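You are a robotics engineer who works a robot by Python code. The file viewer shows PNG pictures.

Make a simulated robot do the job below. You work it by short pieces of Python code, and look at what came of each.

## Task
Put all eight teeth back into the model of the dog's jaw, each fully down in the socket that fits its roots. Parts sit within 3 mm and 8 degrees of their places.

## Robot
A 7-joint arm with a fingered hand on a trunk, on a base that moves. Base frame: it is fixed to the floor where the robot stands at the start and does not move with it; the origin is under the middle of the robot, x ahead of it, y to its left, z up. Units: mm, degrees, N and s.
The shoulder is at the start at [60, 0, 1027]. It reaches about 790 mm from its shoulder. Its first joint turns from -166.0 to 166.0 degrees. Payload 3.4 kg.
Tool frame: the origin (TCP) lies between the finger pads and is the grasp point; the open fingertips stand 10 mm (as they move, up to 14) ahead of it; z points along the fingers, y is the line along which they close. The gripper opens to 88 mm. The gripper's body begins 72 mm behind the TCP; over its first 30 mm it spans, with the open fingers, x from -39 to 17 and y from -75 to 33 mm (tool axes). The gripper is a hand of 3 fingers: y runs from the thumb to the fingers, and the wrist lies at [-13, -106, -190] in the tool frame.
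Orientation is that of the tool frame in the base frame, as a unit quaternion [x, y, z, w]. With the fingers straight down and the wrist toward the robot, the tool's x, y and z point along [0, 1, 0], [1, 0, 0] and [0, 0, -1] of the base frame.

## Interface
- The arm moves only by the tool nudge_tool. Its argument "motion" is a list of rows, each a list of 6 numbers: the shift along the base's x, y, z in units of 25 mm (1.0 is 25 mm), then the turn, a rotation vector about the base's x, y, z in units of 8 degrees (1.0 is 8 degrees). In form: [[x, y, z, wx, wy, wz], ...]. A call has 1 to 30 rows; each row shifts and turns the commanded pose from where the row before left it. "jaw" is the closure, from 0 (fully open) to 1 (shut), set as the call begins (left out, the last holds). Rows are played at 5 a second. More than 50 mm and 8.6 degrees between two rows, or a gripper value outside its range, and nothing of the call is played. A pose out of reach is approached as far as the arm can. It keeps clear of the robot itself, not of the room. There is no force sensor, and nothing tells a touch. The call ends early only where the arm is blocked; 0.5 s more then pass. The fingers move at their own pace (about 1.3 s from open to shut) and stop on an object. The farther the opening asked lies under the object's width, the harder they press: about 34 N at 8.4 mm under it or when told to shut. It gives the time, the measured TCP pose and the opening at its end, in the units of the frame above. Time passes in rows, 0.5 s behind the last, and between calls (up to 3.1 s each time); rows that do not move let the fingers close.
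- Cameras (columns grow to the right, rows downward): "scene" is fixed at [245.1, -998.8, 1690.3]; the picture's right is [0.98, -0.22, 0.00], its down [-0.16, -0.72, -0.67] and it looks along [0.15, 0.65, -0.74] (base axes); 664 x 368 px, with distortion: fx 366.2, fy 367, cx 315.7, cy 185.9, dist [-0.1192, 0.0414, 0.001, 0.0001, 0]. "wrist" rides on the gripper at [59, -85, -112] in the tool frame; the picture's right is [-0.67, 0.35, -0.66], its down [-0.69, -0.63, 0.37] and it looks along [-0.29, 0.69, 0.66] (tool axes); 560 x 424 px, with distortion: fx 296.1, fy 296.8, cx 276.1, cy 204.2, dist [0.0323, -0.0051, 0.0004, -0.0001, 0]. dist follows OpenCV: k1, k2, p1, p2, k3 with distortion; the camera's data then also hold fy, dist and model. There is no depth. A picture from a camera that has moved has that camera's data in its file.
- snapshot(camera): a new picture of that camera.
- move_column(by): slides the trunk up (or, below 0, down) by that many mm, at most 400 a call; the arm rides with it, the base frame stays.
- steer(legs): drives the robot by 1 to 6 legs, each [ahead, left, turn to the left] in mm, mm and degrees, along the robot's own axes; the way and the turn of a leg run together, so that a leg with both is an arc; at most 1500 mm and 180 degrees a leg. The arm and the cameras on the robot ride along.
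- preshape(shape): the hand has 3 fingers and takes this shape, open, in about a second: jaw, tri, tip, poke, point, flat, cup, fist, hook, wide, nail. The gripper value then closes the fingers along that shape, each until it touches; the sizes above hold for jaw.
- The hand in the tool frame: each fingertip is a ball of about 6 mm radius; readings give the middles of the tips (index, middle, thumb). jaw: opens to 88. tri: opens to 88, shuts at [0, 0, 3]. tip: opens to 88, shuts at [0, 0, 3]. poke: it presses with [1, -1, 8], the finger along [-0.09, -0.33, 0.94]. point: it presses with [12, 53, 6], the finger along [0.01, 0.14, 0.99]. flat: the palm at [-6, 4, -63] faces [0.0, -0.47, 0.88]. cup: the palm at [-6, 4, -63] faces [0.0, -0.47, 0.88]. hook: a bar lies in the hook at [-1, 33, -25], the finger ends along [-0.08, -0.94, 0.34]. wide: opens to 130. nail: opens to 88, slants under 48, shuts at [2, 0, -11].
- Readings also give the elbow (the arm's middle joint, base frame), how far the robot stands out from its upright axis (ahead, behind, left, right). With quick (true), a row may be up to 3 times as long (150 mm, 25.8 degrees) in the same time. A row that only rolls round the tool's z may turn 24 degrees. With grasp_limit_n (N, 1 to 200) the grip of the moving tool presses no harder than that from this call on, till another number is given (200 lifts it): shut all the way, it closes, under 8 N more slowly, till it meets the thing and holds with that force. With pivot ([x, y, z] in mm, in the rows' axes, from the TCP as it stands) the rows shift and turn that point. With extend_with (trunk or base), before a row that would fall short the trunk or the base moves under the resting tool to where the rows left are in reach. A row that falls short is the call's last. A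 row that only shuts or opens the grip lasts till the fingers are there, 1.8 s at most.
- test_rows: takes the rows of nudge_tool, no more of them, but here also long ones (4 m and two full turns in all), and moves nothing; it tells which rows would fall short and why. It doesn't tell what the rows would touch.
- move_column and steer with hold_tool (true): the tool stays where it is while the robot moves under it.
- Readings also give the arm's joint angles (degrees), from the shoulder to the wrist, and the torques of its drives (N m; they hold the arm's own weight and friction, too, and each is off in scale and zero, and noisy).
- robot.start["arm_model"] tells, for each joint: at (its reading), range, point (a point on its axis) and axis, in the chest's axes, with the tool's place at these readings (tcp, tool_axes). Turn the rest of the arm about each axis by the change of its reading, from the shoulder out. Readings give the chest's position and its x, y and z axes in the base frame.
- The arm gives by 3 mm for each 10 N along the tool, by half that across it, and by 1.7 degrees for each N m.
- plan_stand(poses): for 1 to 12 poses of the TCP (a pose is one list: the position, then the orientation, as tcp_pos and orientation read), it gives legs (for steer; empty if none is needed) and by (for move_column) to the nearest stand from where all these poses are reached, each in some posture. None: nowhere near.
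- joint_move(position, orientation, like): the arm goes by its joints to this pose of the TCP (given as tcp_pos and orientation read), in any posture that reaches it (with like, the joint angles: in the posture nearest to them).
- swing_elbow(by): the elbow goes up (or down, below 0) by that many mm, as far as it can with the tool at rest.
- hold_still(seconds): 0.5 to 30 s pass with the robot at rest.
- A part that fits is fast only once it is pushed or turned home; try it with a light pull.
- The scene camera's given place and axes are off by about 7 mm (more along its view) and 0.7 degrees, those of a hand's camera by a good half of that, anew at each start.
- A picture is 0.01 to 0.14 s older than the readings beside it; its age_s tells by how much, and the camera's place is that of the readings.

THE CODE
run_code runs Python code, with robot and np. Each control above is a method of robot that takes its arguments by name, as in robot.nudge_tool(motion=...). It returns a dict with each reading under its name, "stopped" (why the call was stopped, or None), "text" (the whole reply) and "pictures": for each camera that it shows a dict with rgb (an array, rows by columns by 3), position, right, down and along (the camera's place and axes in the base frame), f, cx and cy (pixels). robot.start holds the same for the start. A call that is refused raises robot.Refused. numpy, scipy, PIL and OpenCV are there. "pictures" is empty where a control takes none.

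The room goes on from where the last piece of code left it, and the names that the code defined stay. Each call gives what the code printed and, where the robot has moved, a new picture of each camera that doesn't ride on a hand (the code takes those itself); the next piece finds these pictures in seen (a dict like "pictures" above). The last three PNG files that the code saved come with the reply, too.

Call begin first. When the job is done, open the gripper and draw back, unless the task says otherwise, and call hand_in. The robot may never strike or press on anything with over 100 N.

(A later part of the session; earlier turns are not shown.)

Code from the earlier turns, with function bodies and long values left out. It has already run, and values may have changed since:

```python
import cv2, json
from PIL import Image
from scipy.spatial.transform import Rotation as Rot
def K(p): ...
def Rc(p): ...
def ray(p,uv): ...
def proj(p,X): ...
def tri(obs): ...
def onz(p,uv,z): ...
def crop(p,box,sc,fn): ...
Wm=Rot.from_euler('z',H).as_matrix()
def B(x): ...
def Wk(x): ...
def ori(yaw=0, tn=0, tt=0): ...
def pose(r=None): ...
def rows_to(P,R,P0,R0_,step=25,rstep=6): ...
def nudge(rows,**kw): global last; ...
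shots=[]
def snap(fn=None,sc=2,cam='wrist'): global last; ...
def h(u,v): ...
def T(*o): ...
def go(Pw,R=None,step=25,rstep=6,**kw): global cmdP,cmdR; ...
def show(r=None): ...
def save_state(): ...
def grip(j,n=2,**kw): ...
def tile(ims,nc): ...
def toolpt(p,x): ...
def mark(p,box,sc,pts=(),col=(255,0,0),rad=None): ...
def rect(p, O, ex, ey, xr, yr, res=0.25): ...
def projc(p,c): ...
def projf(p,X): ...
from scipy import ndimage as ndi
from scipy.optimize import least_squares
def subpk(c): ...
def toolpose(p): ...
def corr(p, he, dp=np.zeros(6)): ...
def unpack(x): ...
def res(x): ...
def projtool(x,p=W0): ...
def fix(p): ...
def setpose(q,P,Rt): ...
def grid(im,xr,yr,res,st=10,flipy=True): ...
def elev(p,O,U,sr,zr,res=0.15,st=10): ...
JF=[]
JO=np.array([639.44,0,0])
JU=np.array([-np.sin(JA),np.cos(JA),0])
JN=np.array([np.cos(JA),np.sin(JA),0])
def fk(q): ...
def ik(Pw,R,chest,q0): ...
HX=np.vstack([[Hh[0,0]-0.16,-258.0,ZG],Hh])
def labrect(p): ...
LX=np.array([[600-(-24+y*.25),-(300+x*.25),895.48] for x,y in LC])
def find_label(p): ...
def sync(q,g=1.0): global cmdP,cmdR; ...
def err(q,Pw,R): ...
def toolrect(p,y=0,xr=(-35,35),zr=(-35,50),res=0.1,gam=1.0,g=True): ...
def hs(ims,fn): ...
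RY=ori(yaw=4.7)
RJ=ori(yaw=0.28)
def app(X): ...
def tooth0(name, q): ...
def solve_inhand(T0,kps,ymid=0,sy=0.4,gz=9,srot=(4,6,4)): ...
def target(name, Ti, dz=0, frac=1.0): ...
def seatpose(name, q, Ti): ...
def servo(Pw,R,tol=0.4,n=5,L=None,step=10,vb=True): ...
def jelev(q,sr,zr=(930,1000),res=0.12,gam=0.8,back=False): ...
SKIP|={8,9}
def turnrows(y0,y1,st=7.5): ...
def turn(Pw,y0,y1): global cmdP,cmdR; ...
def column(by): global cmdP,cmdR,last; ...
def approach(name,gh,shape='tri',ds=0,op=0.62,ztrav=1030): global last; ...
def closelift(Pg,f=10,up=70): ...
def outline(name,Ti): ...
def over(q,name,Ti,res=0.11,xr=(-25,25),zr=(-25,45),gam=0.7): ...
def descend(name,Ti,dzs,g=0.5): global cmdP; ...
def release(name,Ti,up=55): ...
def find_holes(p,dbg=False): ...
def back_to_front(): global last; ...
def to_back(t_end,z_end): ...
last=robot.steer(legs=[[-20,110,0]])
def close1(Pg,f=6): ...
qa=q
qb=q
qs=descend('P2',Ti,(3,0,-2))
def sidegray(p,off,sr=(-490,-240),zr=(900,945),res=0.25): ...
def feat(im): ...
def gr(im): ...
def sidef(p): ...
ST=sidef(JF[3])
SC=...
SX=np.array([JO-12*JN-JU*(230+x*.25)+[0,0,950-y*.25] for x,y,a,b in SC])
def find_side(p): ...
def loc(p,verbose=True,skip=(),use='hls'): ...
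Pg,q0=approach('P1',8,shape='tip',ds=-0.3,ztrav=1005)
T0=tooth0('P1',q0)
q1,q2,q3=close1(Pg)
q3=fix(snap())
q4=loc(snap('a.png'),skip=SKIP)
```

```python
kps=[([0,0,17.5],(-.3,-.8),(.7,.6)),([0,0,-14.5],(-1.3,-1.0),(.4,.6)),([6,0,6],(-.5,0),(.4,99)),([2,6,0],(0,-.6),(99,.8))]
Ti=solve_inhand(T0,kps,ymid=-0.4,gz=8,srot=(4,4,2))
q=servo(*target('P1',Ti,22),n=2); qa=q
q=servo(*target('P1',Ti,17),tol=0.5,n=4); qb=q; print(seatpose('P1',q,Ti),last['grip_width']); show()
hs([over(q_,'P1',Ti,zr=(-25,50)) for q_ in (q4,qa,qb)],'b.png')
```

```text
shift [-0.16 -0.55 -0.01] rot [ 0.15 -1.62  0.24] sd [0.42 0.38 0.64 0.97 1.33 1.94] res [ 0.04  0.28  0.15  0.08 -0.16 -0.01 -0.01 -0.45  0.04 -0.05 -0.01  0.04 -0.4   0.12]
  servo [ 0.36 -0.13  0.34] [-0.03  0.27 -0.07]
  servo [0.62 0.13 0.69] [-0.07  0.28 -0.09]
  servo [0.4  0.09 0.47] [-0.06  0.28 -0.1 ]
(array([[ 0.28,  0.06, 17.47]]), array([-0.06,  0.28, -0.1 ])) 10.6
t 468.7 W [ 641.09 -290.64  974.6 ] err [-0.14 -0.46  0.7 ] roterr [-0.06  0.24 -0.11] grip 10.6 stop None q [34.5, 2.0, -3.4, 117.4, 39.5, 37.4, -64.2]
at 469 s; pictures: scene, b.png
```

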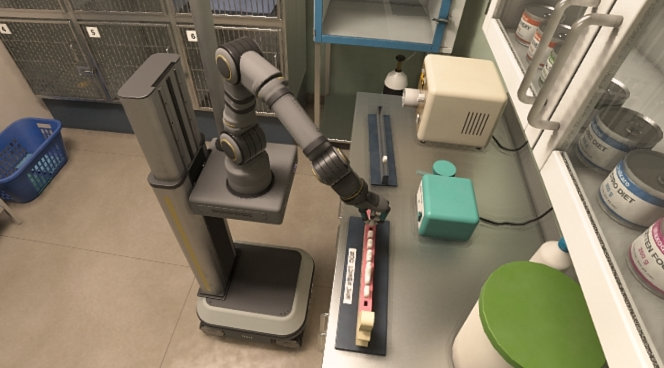

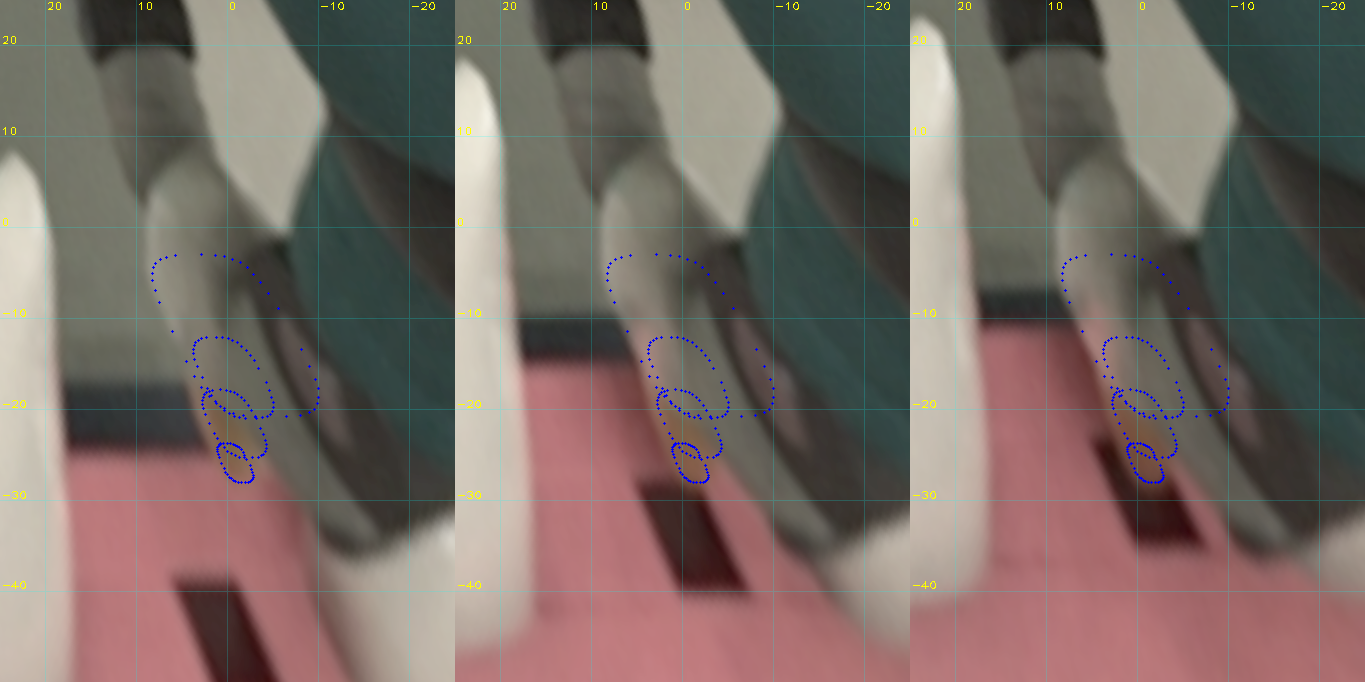

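```python
qs=descend('P1',Ti,(14,11,8,5))
hs([over(q_,'P1',Ti) for q_ in qs],'b.png')
```

```text
14 [-0.46  0.52 -0.08] [-0.06  0.3  -0.08] 10.6 [-5.79, -0.02, -5.12, 0.36, -0.18]
11 [-0.37 -0.36  0.11] [-0.02  0.28 -0.06] 10.6 [-5.89, -0.15, -4.87, 0.33, -0.16]
8 [-0.46 -0.11 -0.12] [-0.07  0.29 -0.09] 10.6 [-6.53, -0.18, -4.74, 0.28, -0.14]
5 [ 0.31  0.19 -0.18] [-0.06  0.32 -0.08] 10.6 [-5.9, 0.07, -4.93, 0.36, -0.18]
at 471 s; pictures: scene, b.png
```

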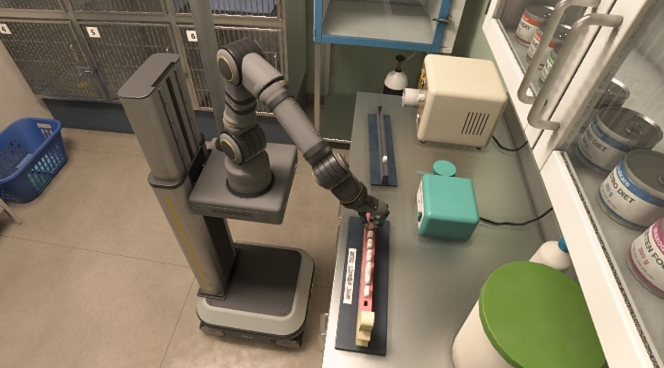

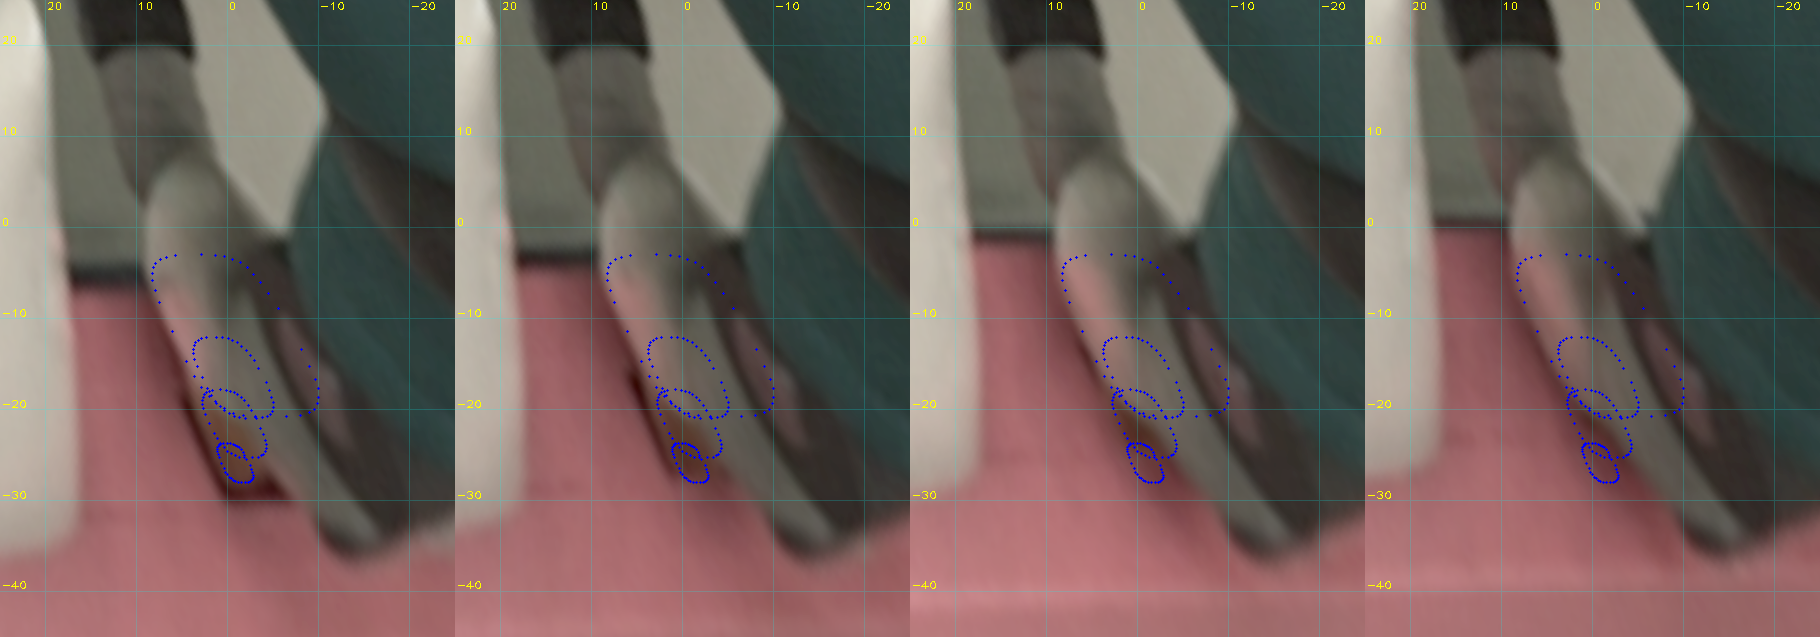

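```python
qs=descend('P1',Ti,(2,0,-1.7))
hs([over(q_,'P1',Ti) for q_ in qs],'b.png')
release('P1',Ti,up=70)
```

```text
2 [ 1.   -0.47 -0.1 ] [-0.03  0.34 -0.08] 10.6 [-5.9, -0.25, -5.01, 0.35, -0.19]
0 [ 0.61 -0.51 -0.37] [-0.06  0.34 -0.12] 10.6 [-5.96, 0.04, -4.79, 0.34, -0.18]
-1.7 [ 0.37 -0.38  0.42] [-0.09  0.26 -0.1 ] 10.6 [-4.94, -0.12, -3.46, 0.02, -0.02]
loc [ 641.54 -290.18 1025.25] vs reading [ 0.73 -0.15  0.57] sd [0.31 0.25 0.49] rms 0.76 [] [0, 1] [0, 1, 2, 3, 4, 5]
at 478 s; pictures: scene, b.png, a.png, c.png
```

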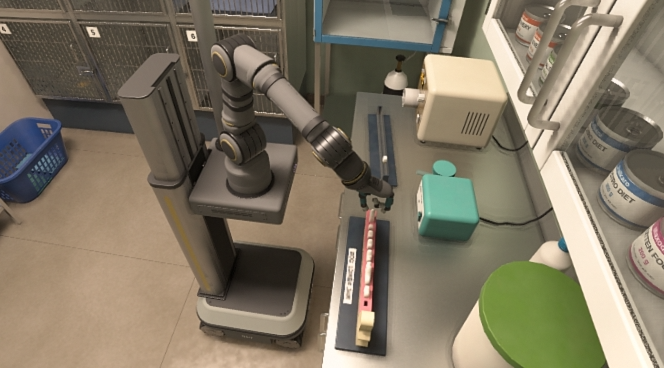

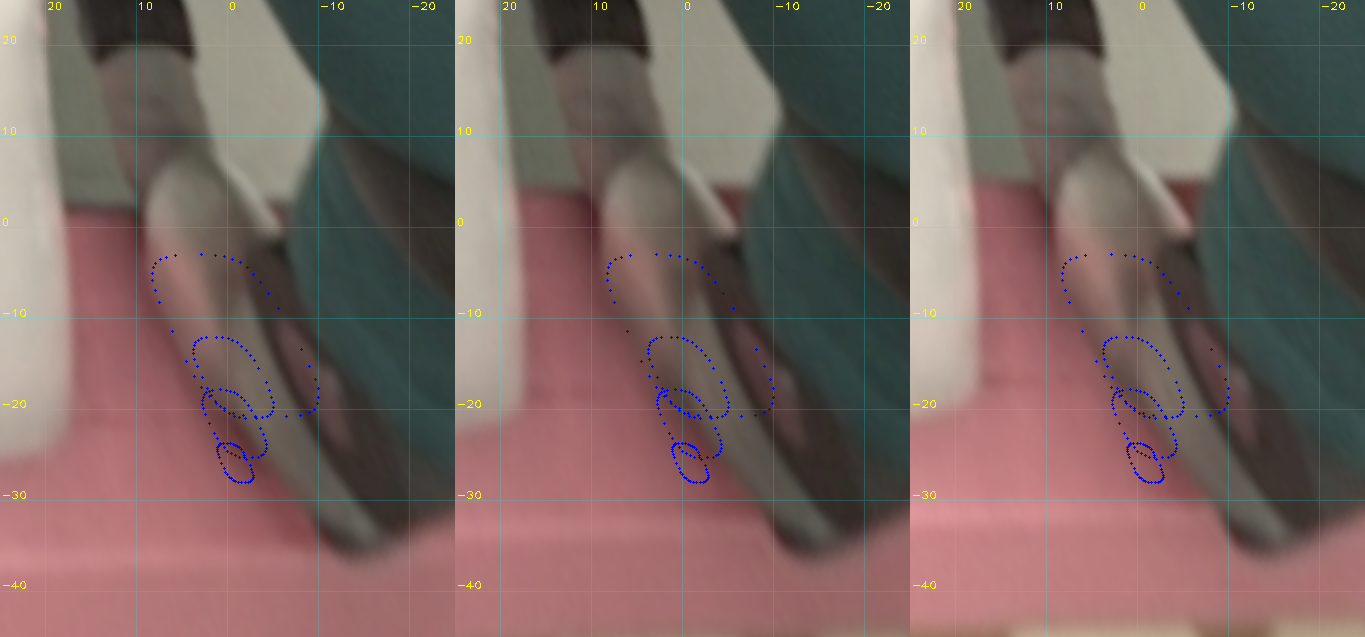

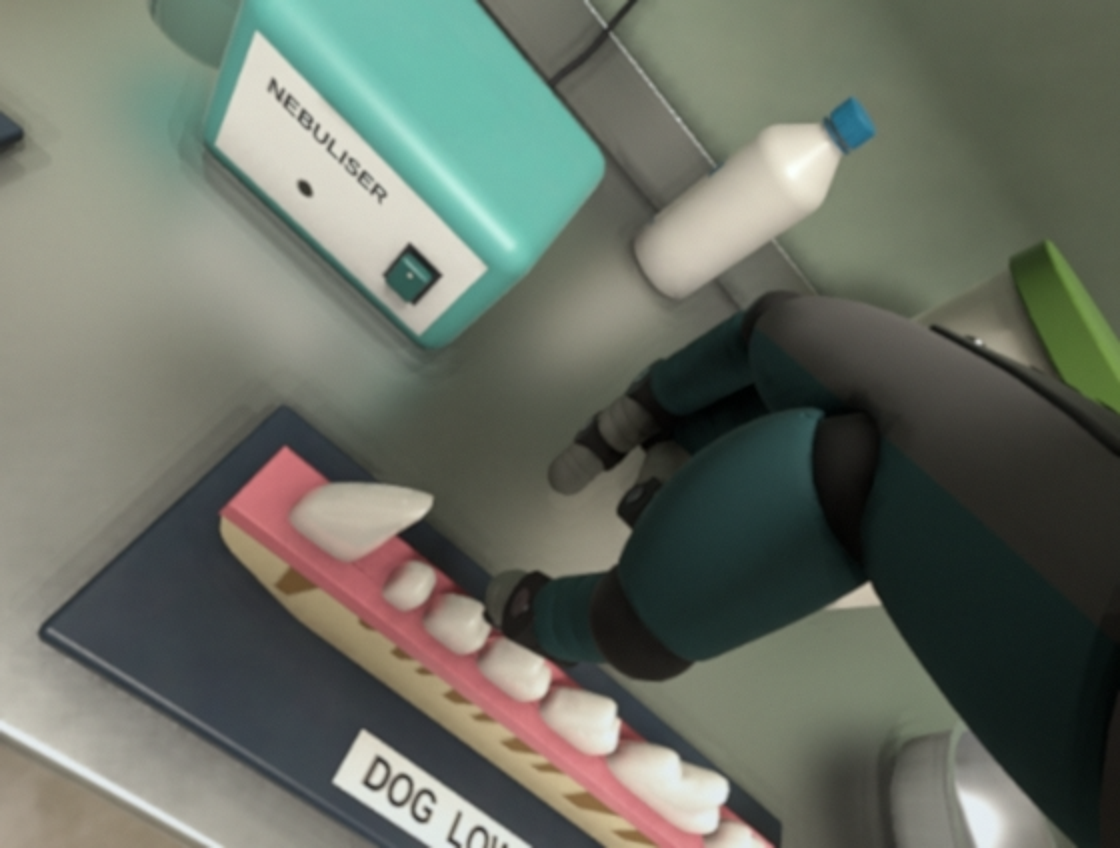

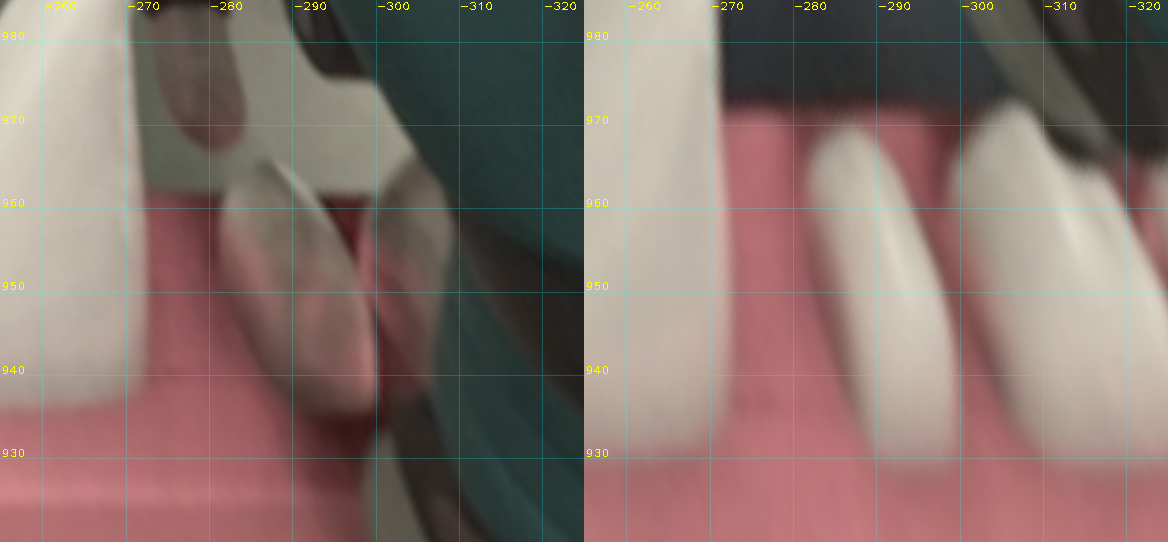

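```python
hs([elev(JF[i],JO-12*JN,JU,(-590,-470),(920,1040),0.2) for i in (10,13)],'a.png')
go([630,-290,1045],ori()); go([630,-100,1045],ori())
Pg,q0=approach('M3',7.5,shape='tip',ds=-0.5,ztrav=1005); T0=tooth0('M3',q0); print(T0[0])
hs([over(q0,'M3',T0)],'b.png')
```

```text
(array([ 0.25,  0.47, 24.95]), array([-0.11, -0.37,  0.13]))
(array([ 0.83, -0.04, 10.26]), array([0.26, 0.23, 0.24]))
(array([ 0.44, -0.31,  0.06]), array([-0.19,  0.05, -0.35])) [[0.6, 23.3, 2.9], [-7.3, -3.1, -39.8], [-0.6, -23.5, 1.4]]
t 487.9 W [672.43 -17.2  937.8 ] err [-0.26 -0.35  0.1 ] roterr [-0.19  0.12 -0.33] grip 34.2 stop None q [39.9, 0.5, 53.0, 126.7, -20.5, 17.5, 26.8]
[ 0.88 -0.4  10.26]
at 488 s; pictures: scene, a.png, b.png
```

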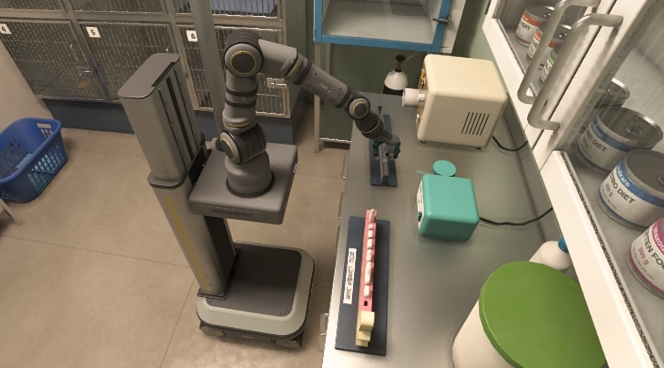

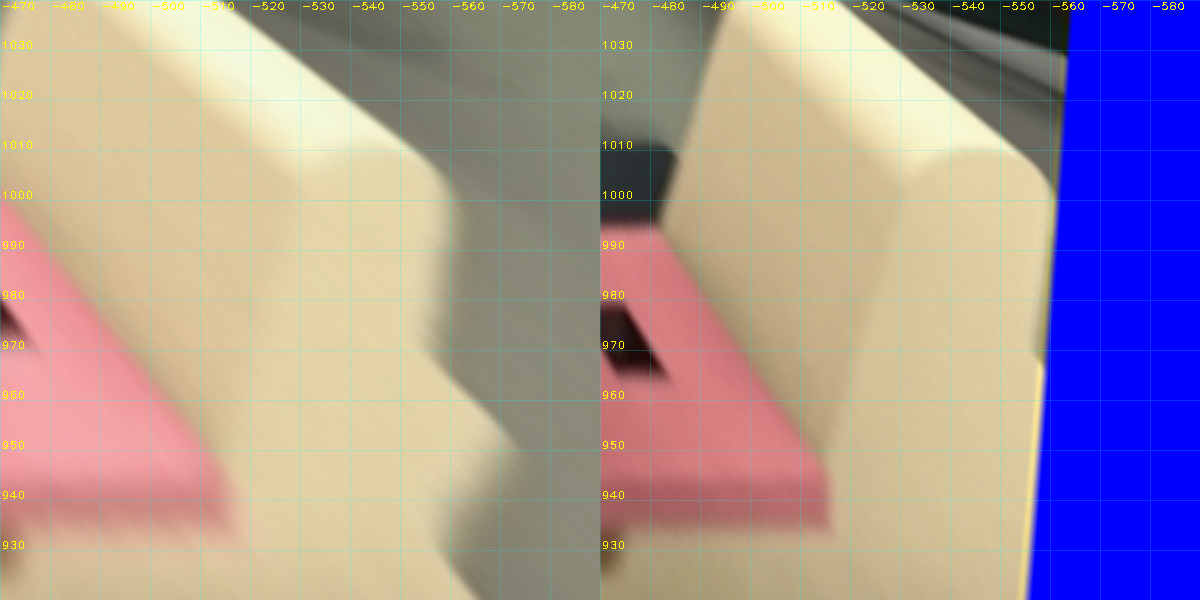

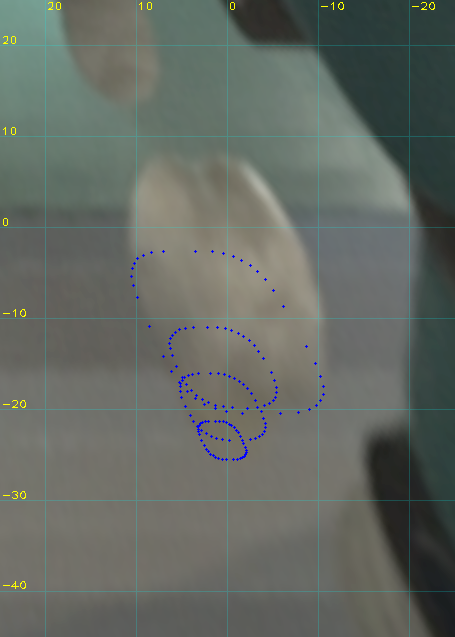

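```python
q1,q2,q3=close1(Pg)
hs([over(q_,'M3',T0) for q_ in (q0,q1,q2,q3)],'b.png')
```

```text
14.0 [[0.9, 13.3, 4.8], [-7.5, -2.7, -38.4], [0.3, -14.1, 2.7]]
8.1 [[1.6, 10.2, 3.8], [-7.1, -1.8, -49.2], [0.2, -9.9, 1.9]]
8.1 [[0.9, 8.7, 3.7], [-7.1, -1.8, -49.2], [0.4, -10.9, 1.6]]
7.6 [[0.9, 8.7, 3.7], [-7.1, -1.8, -49.2], [0.8, -10.2, 1.7]]
at 495 s; pictures: scene, b.png
```

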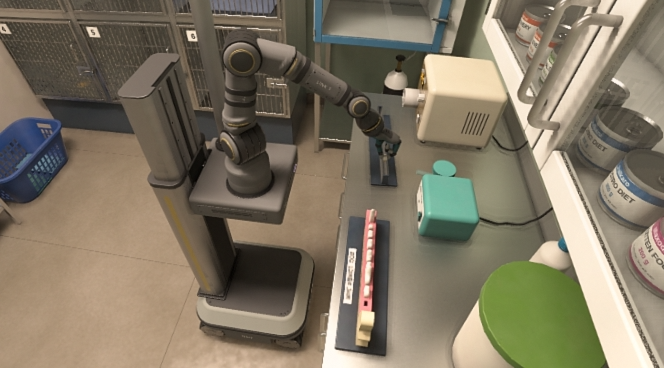

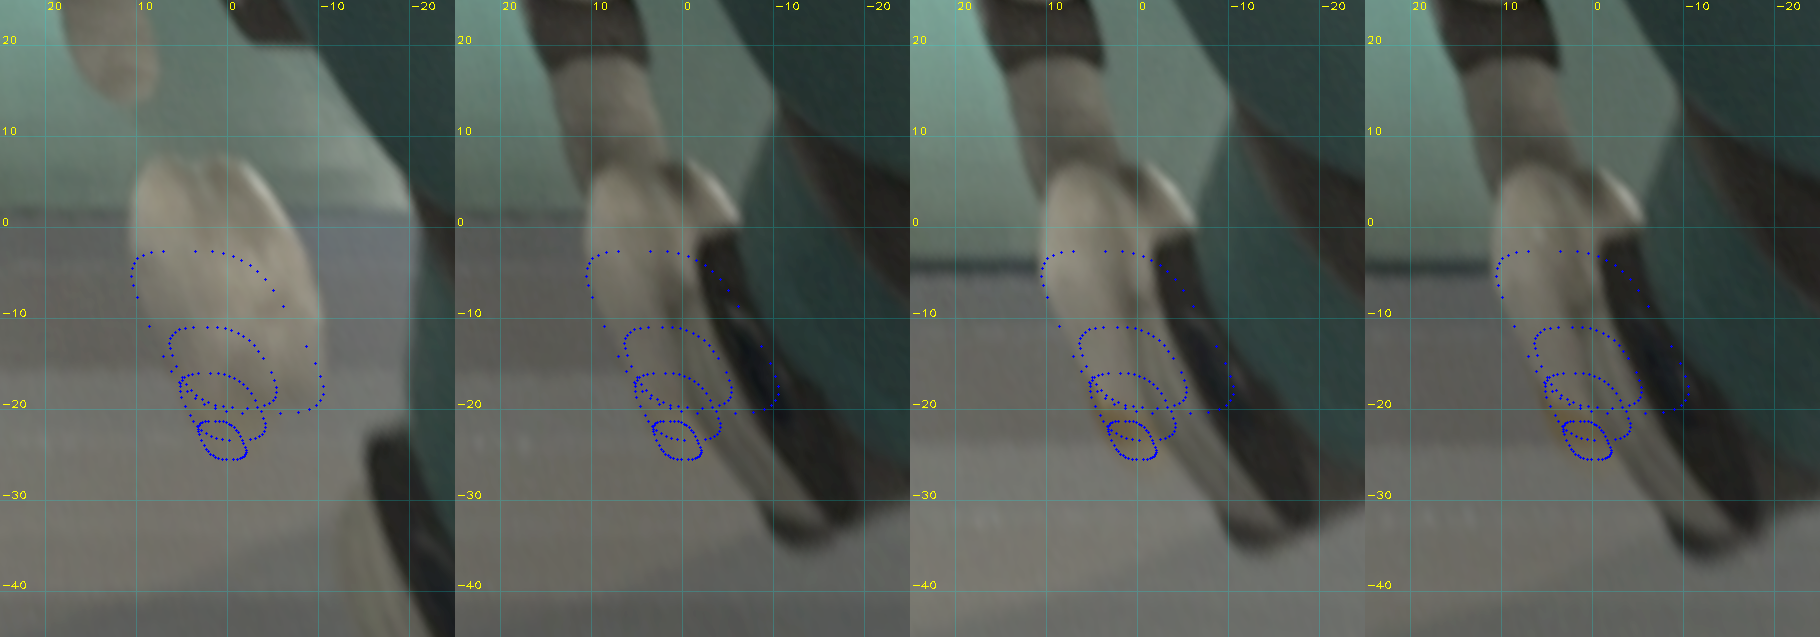

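```python
go(Pg+[0,0,30],RY,step=6); q3=fix(snap()); print(last['grip_width'],last['fingertips'])
go(Pg+[0,0,105],RY,step=15); go([642,-484,1045],RJ,step=20); go([642,-488,992],RJ,step=10); show(); q4=loc(snap('a.png'),skip=SKIP); sync(q4); print(last['fingertips'])
hs([over(q_,'M3',T0) for q_ in (q0,q3,q4)],'b.png')
```

```text
7.5 [[0.9, 8.7, 3.7], [-7.1, -1.8, -49.2], [0.8, -10.2, 1.7]]
t 504.9 W [ 643.35 -487.54  993.2 ] err [1.35 0.46 1.2 ] roterr [-0.06 -0.09 -0.11] grip 7.0 stop None q [58.5, 31.1, 3.0, 74.5, 34.5, 56.8, -70.5]
loc [ 644.08 -487.05  993.31] vs reading [0.64 0.67 0.16] sd [0.14 0.2  0.25] rms 0.64 [12] [3, 4, 5] [5, 6, 7]
[[0.9, 8.7, 3.7], [-7.1, -1.8, -49.2], [1.6, -11.4, 2.8]]
at 505 s; pictures: scene, a.png, b.png
```

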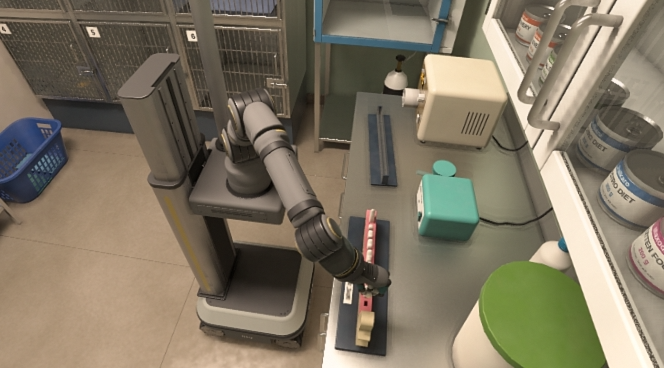

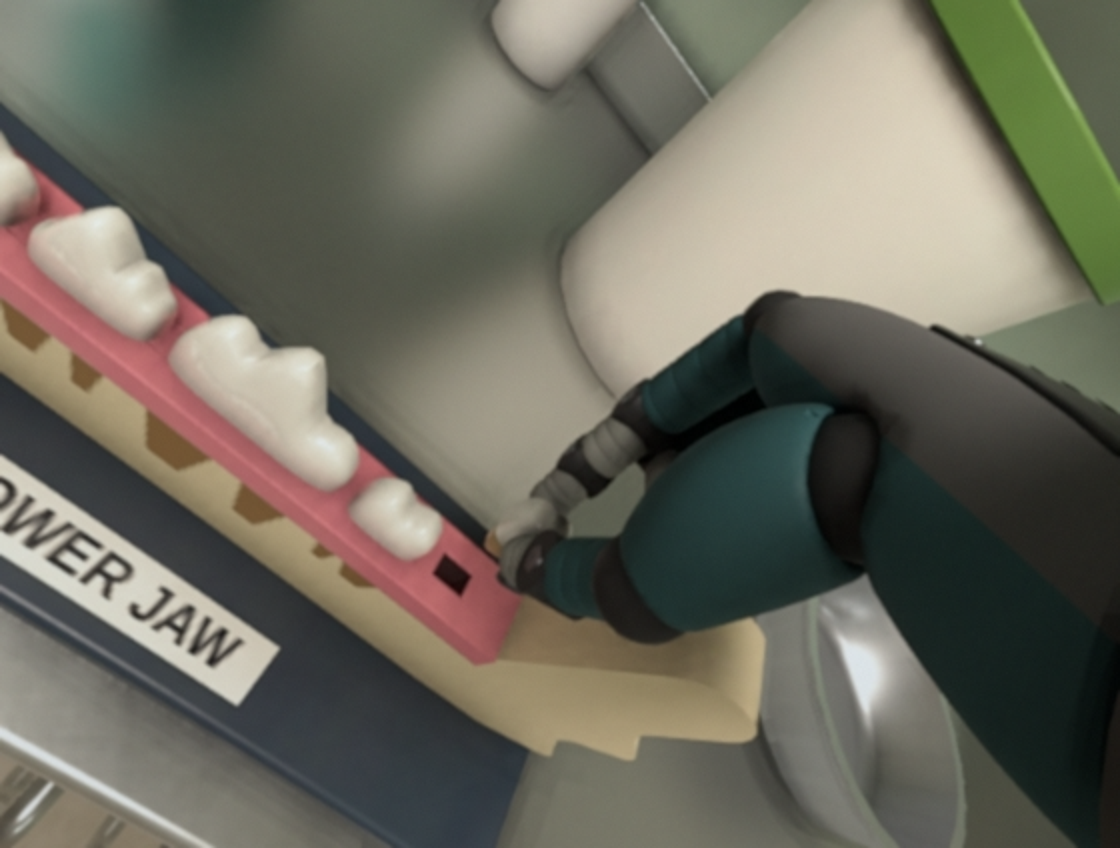

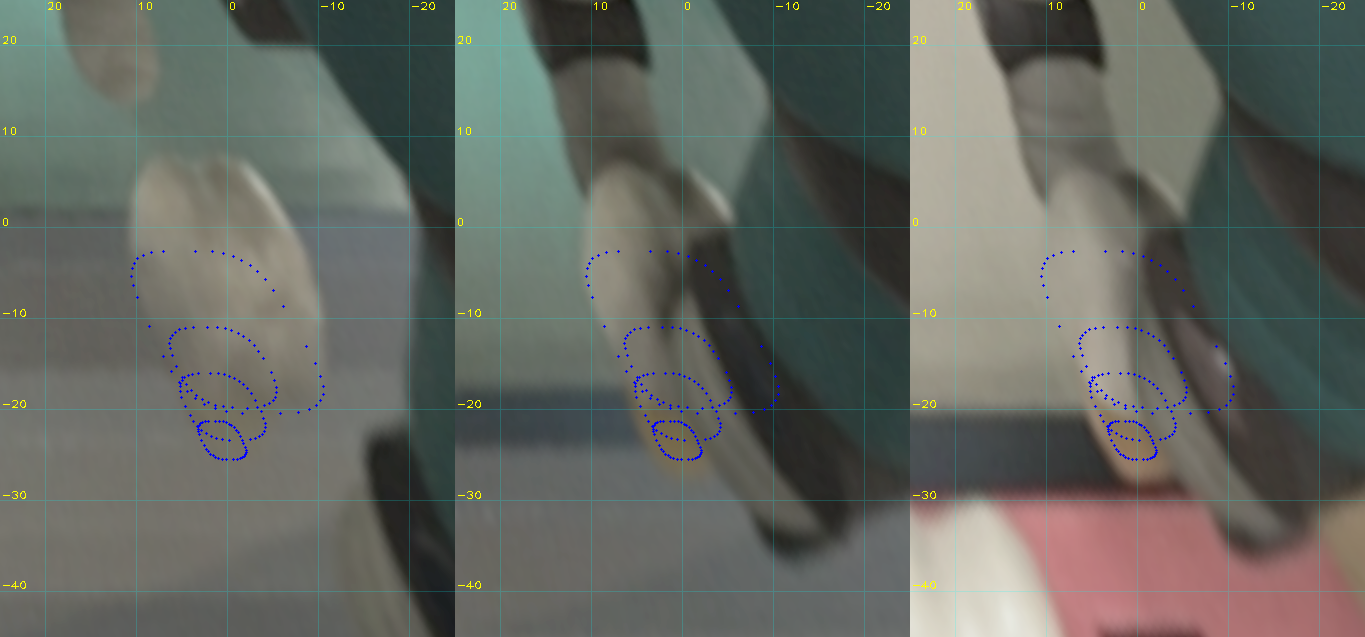

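```python
kps=[([3.3,0,14.5],(-.2,-1.2),(.7,.6)),([-3.3,0,14.5],(.3,-1.4),(.7,.6)),([0,0,-12.5],(-.3,-1.7),(.4,.6)),([8,0,6],(-.1,0),(.4,99)),([2,6,0],(0,-1.2),(99,.8))]
Ti=solve_inhand(T0,kps,ymid=-0.6,gz=7.5,srot=(4,4,2))
q=servo(*target('M3',Ti,20),n=2); qa=q
q=servo(*target('M3',Ti,15),tol=0.5,n=4); qb=q; print(seatpose('M3',q,Ti),last['grip_width']); show()
hs([over(q_,'M3',Ti,zr=(-25,50)) for q_ in (q4,qa,qb)],'b.png')
```

```text
shift [ 0.07 -0.22  1.  ] rot [ 0.5  -0.21  0.05] sd [0.38 0.38 0.6  1.   1.34 1.76] res [ 0.28 -0.02 -0.46  0.35  0.03  0.12  0.07 -0.01 -0.   -0.38 -0.07  0.02  0.5   0.13 -0.05  0.02]
  servo [-0.41 -0.55 -0.55] [-0.05  0.37  0.1 ]
  servo [-0.01 -0.79 -0.84] [ 0.02 -0.02  0.  ]
  servo [-0.22  0.62 -0.7 ] [ 0.03 -0.12  0.01]
  servo [ 0.65 -0.2   0.08] [ 0.03 -0.1   0.05]
  servo [-0.68 -0.46  0.84] [ 0.03 -0.15  0.07]
  servo [-0.43  0.34  0.45] [ 0.01 -0.1   0.02]
(array([[-0.39,  0.35, 15.45]]), array([ 0.01, -0.1 ,  0.02])) 7.0
t 508.4 W [ 640.97 -488.89  973.2 ] err [-1.1   1.16  0.36] roterr [-0.   -0.06 -0.08] grip 7.0 stop None q [59.6, 32.2, 3.7, 76.7, 36.1, 54.1, -73.6]
at 508 s; pictures: scene, b.png
```

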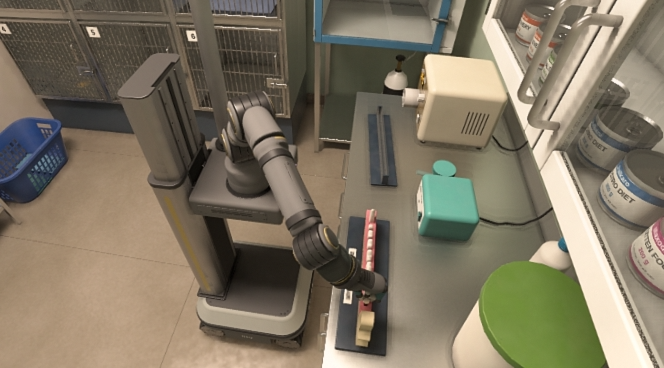

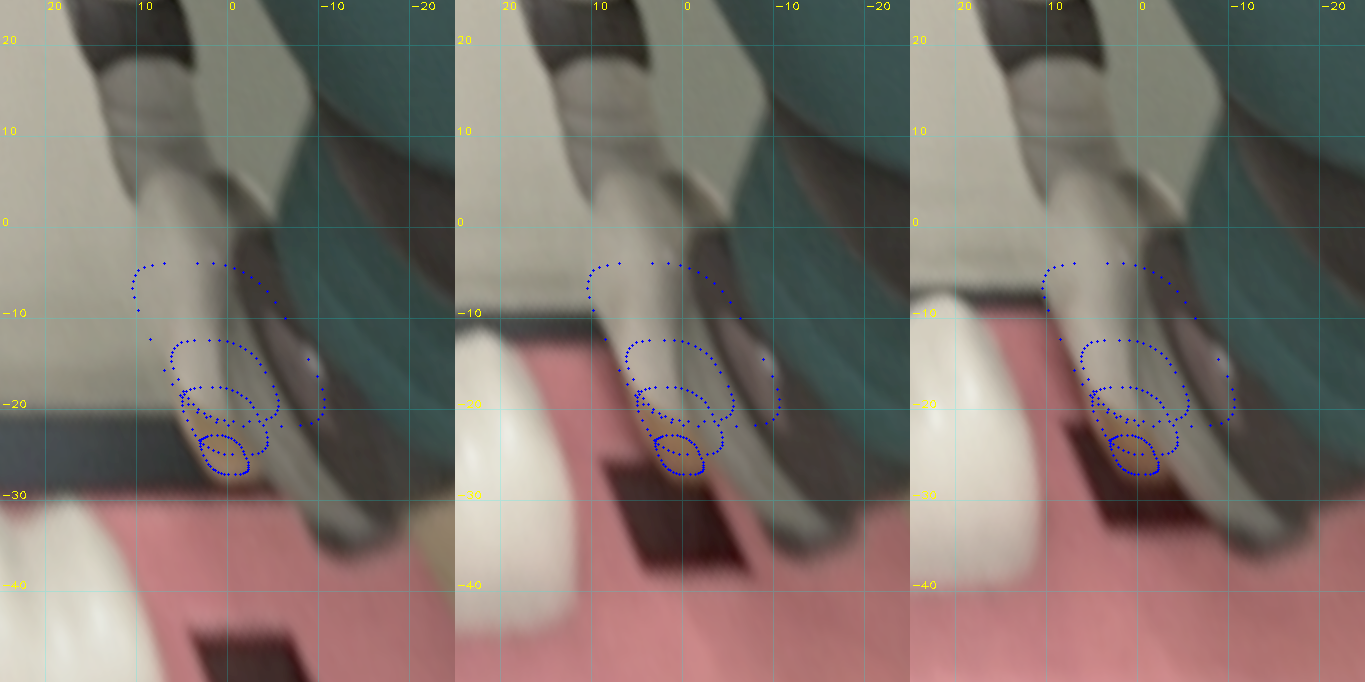

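```python
qs=descend('M3',Ti,(12,9,6,3))
hs([over(q_,'M3',Ti) for q_ in qs],'b.png')
```

```text
12 [ 0.27 -0.83 -0.75] [-0.03  0.39  0.07] 7.0 [-10.62, 0.49, -5.27, 0.35, -0.09]
9 [ 0.25  0.04 -0.5 ] [-0.06  0.35  0.09] 7.1 [-10.43, 0.38, -5.31, 0.41, -0.07]
6 [ 0.02 -0.36 -0.8 ] [-0.03  0.37  0.12] 7.1 [-10.5, 0.46, -5.28, 0.39, -0.16]
3 [ 0.13 -0.59 -1.3 ] [-0.03  0.37  0.07] 7.1 [-10.62, 0.49, -5.54, 0.34, -0.15]
at 512 s; pictures: scene, b.png
```

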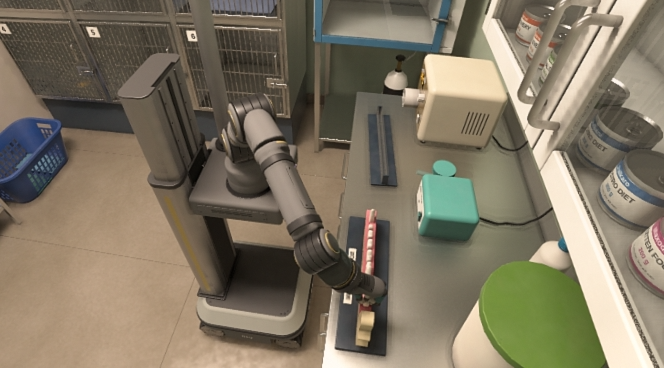

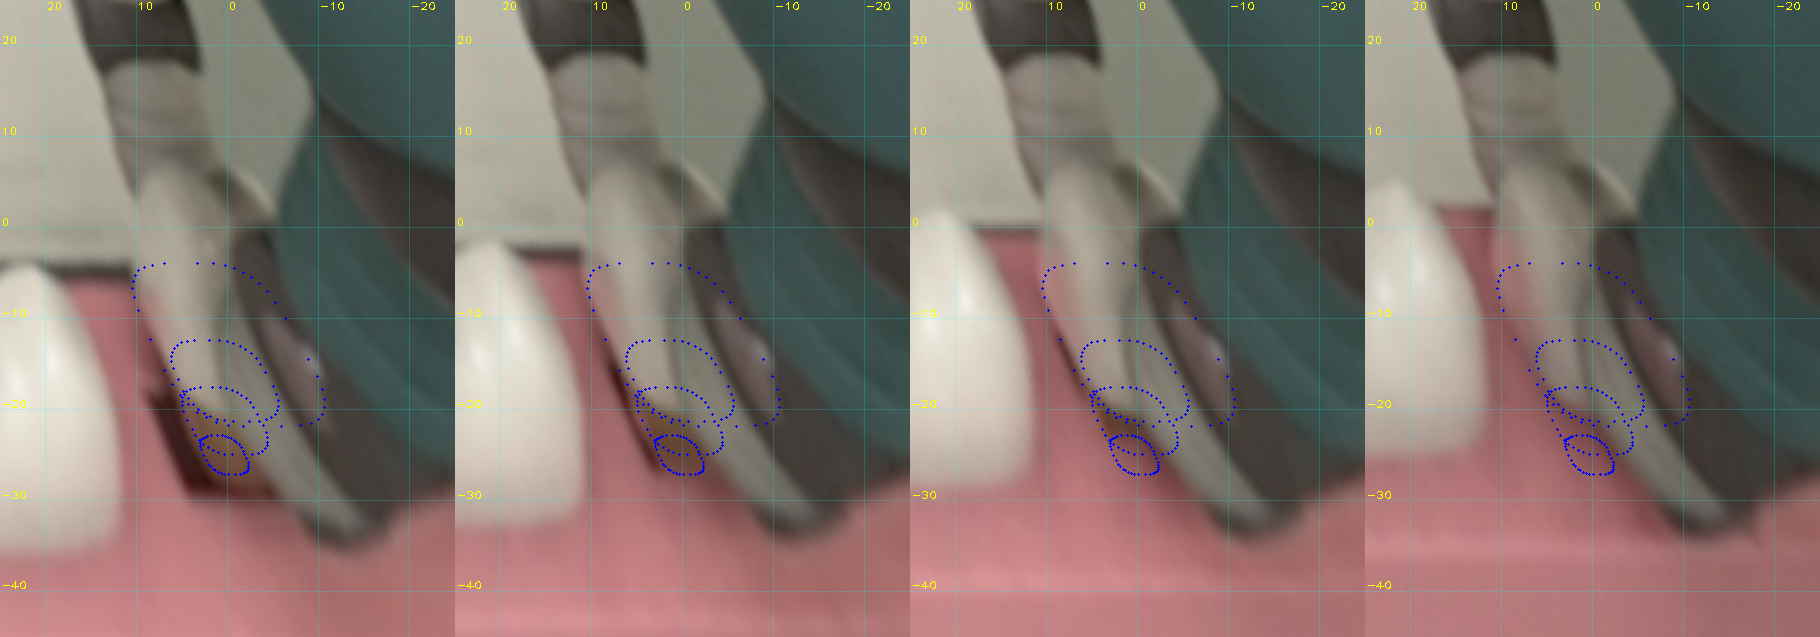

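```python
qs=descend('M3',Ti,(0.5,-1.5))
hs([over(q_,'M3',Ti) for q_ in qs],'b.png')
release('M3',Ti,up=75)
```

```text
0.5 [-0.18 -0.04 -0.51] [-0.05  0.38  0.05] 7.1 [-10.52, 0.36, -5.6, 0.32, 0.01]
-1.5 [-0.47 -0.08  0.62] [-0.11  0.24  0.01] 7.1 [-9.79, 0.2, -3.63, -0.03, 0.2]
loc [ 641.33 -491.17 1030.47] vs reading [ 0.21 -0.62  0.15] sd [0.25 0.24 0.47] rms 0.43 [] [4, 5] [5, 6, 7]
at 519 s; pictures: scene, b.png, a.png, c.png
```

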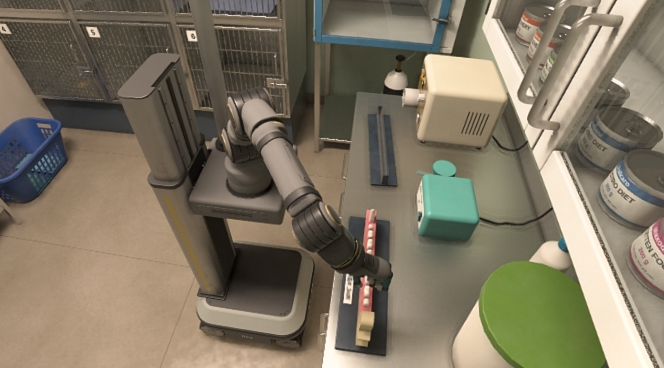

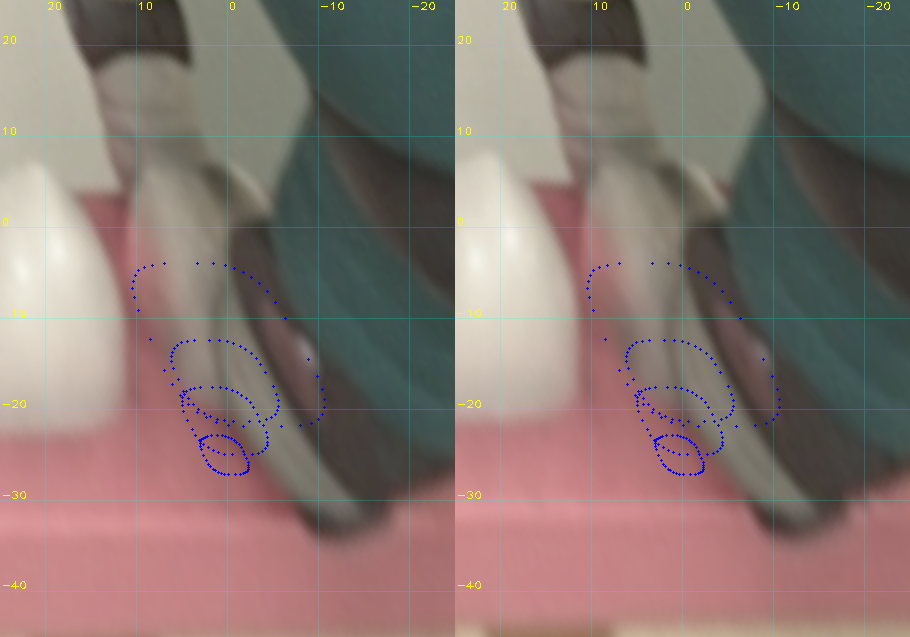

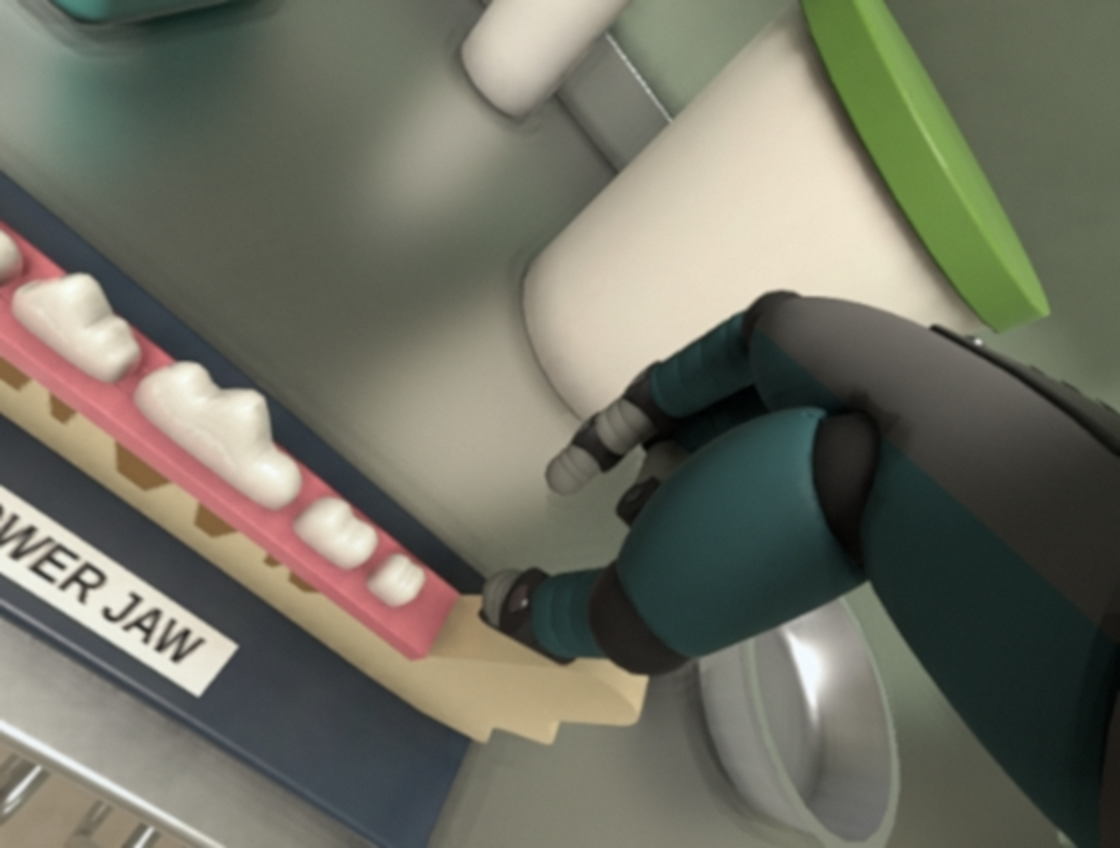

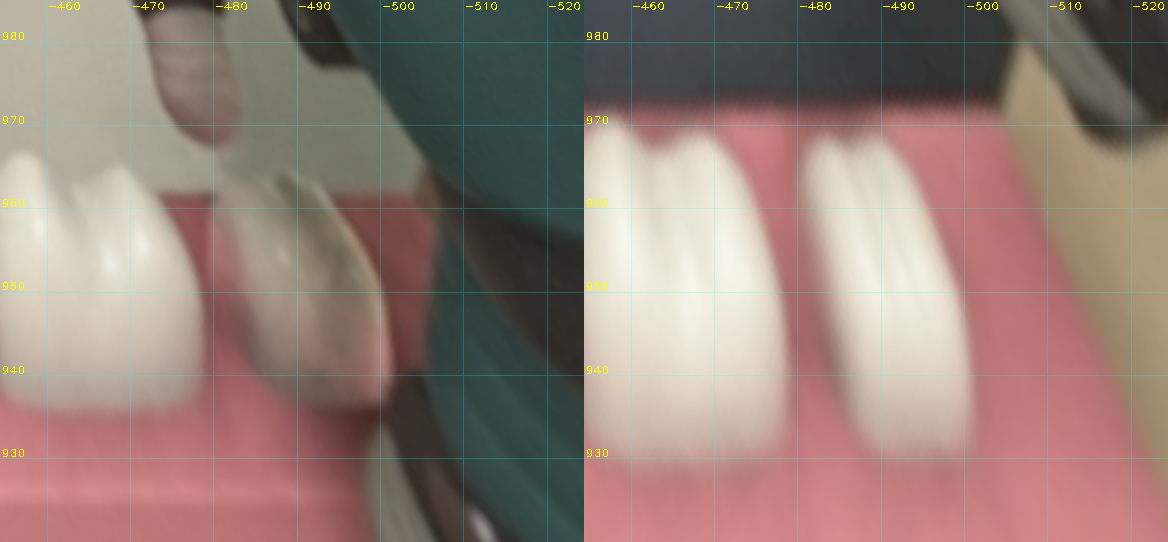

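```python
go([600,-489,1045],ori()); go([565,-489,1045],ori()); SV=[]
for t_ in (-510,-430,-350):
    go([565,t_,975],ori(),step=15); q=loc(snap(),True,SKIP); sync(q,0.7); SV.append(q)
go([565,-350,1050],ori()); go([640,-350,1050],ori(tt=10)); TT=[]
for t_ in (-350,-440,-530):
    go([683,t_,1042],ori(tt=20)); show(); q=loc(snap(),True,SKIP,use='l'); sync(q,0.7); TT.append(q)
go([640,-440,1070],ori(tt=5))
Image.fromarray(np.vstack([elev(q,JO,JU,(c-95,c+95),(925,1003),0.14) for q,c in zip(SV[::-1],(-310,-375,-435))])).save('a.png')
Image.fromarray(np.vstack([grid(rect(q,JO+[0,0,950],-JU,-JN,(c-70,c+70),(-16,16),0.09),(c-70,c+70),(-16,16),0.09) for q,c in zip(TT,(300,378,450))])).save('b.png')
```

```text
loc [ 566.12 -509.56  977.07] vs reading [ 0.67  0.01 -0.54] sd [0.2  0.19 0.25] rms 0.23 [] [1, 2, 3, 4, 5] [4, 5, 6, 7]
loc [ 564.87 -428.23  974.88] vs reading [ 0.12 -0.1   0.3 ] sd [0.17 0.18 0.21] rms 0.30 [] [0, 1, 2, 3] [1, 2, 3, 4, 5, 6]
loc [ 565.79 -350.4   974.31] vs reading [ 0.77  0.48 -0.32] sd [0.23 0.2  0.27] rms 0.27 [] [1] [0, 1, 2, 3]
t 530.1 W [ 683.   -350.85 1041.4 ] err [ 0.   -0.85 -0.6 ] roterr [-0.13 -0.07  0.22] grip 24.8 stop None q [42.5, 25.3, 11.4, 70.1, 4.3, 70.6, -33.3]
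loc [ 682.56 -350.01 1041.26] vs reading [ 0.18  0.65 -0.52] sd [0.25 0.25 0.41] rms 0.10 [] [0, 1, 2, 3, 4, 5] []
t 531.5 W [ 683.4  -440.37 1044.6 ] err [ 0.4  -0.37  2.6 ] roterr [ 0.01 -0.03  0.1 ] grip 24.8 stop None q [46.9, 44.0, 9.4, 40.2, 4.4, 83.2, -40.5]
loc [ 683.37 -441.09 1043.66] vs reading [-0.14 -0.   -0.82] sd [0.26 0.27 0.35] rms 0.16 [] [1, 2, 3, 4, 5] []
t 532.3 W [ 682.86 -465.25 1043.4 ] err [-0.14 64.75  1.4 ] roterr [ 0.03  0.23 -0.  ] grip 24.8 stop None q [45.7, 60.0, 7.3, 11.9, 4.8, 95.8, -41.2]
loc [ 683.9  -464.18 1042.78] vs reading [ 0.67  1.21 -0.53] sd [0.29 0.28 0.44] rms 0.11 [] [2, 3, 4, 5] []
at 534 s; pictures: scene, a.png, b.png
```

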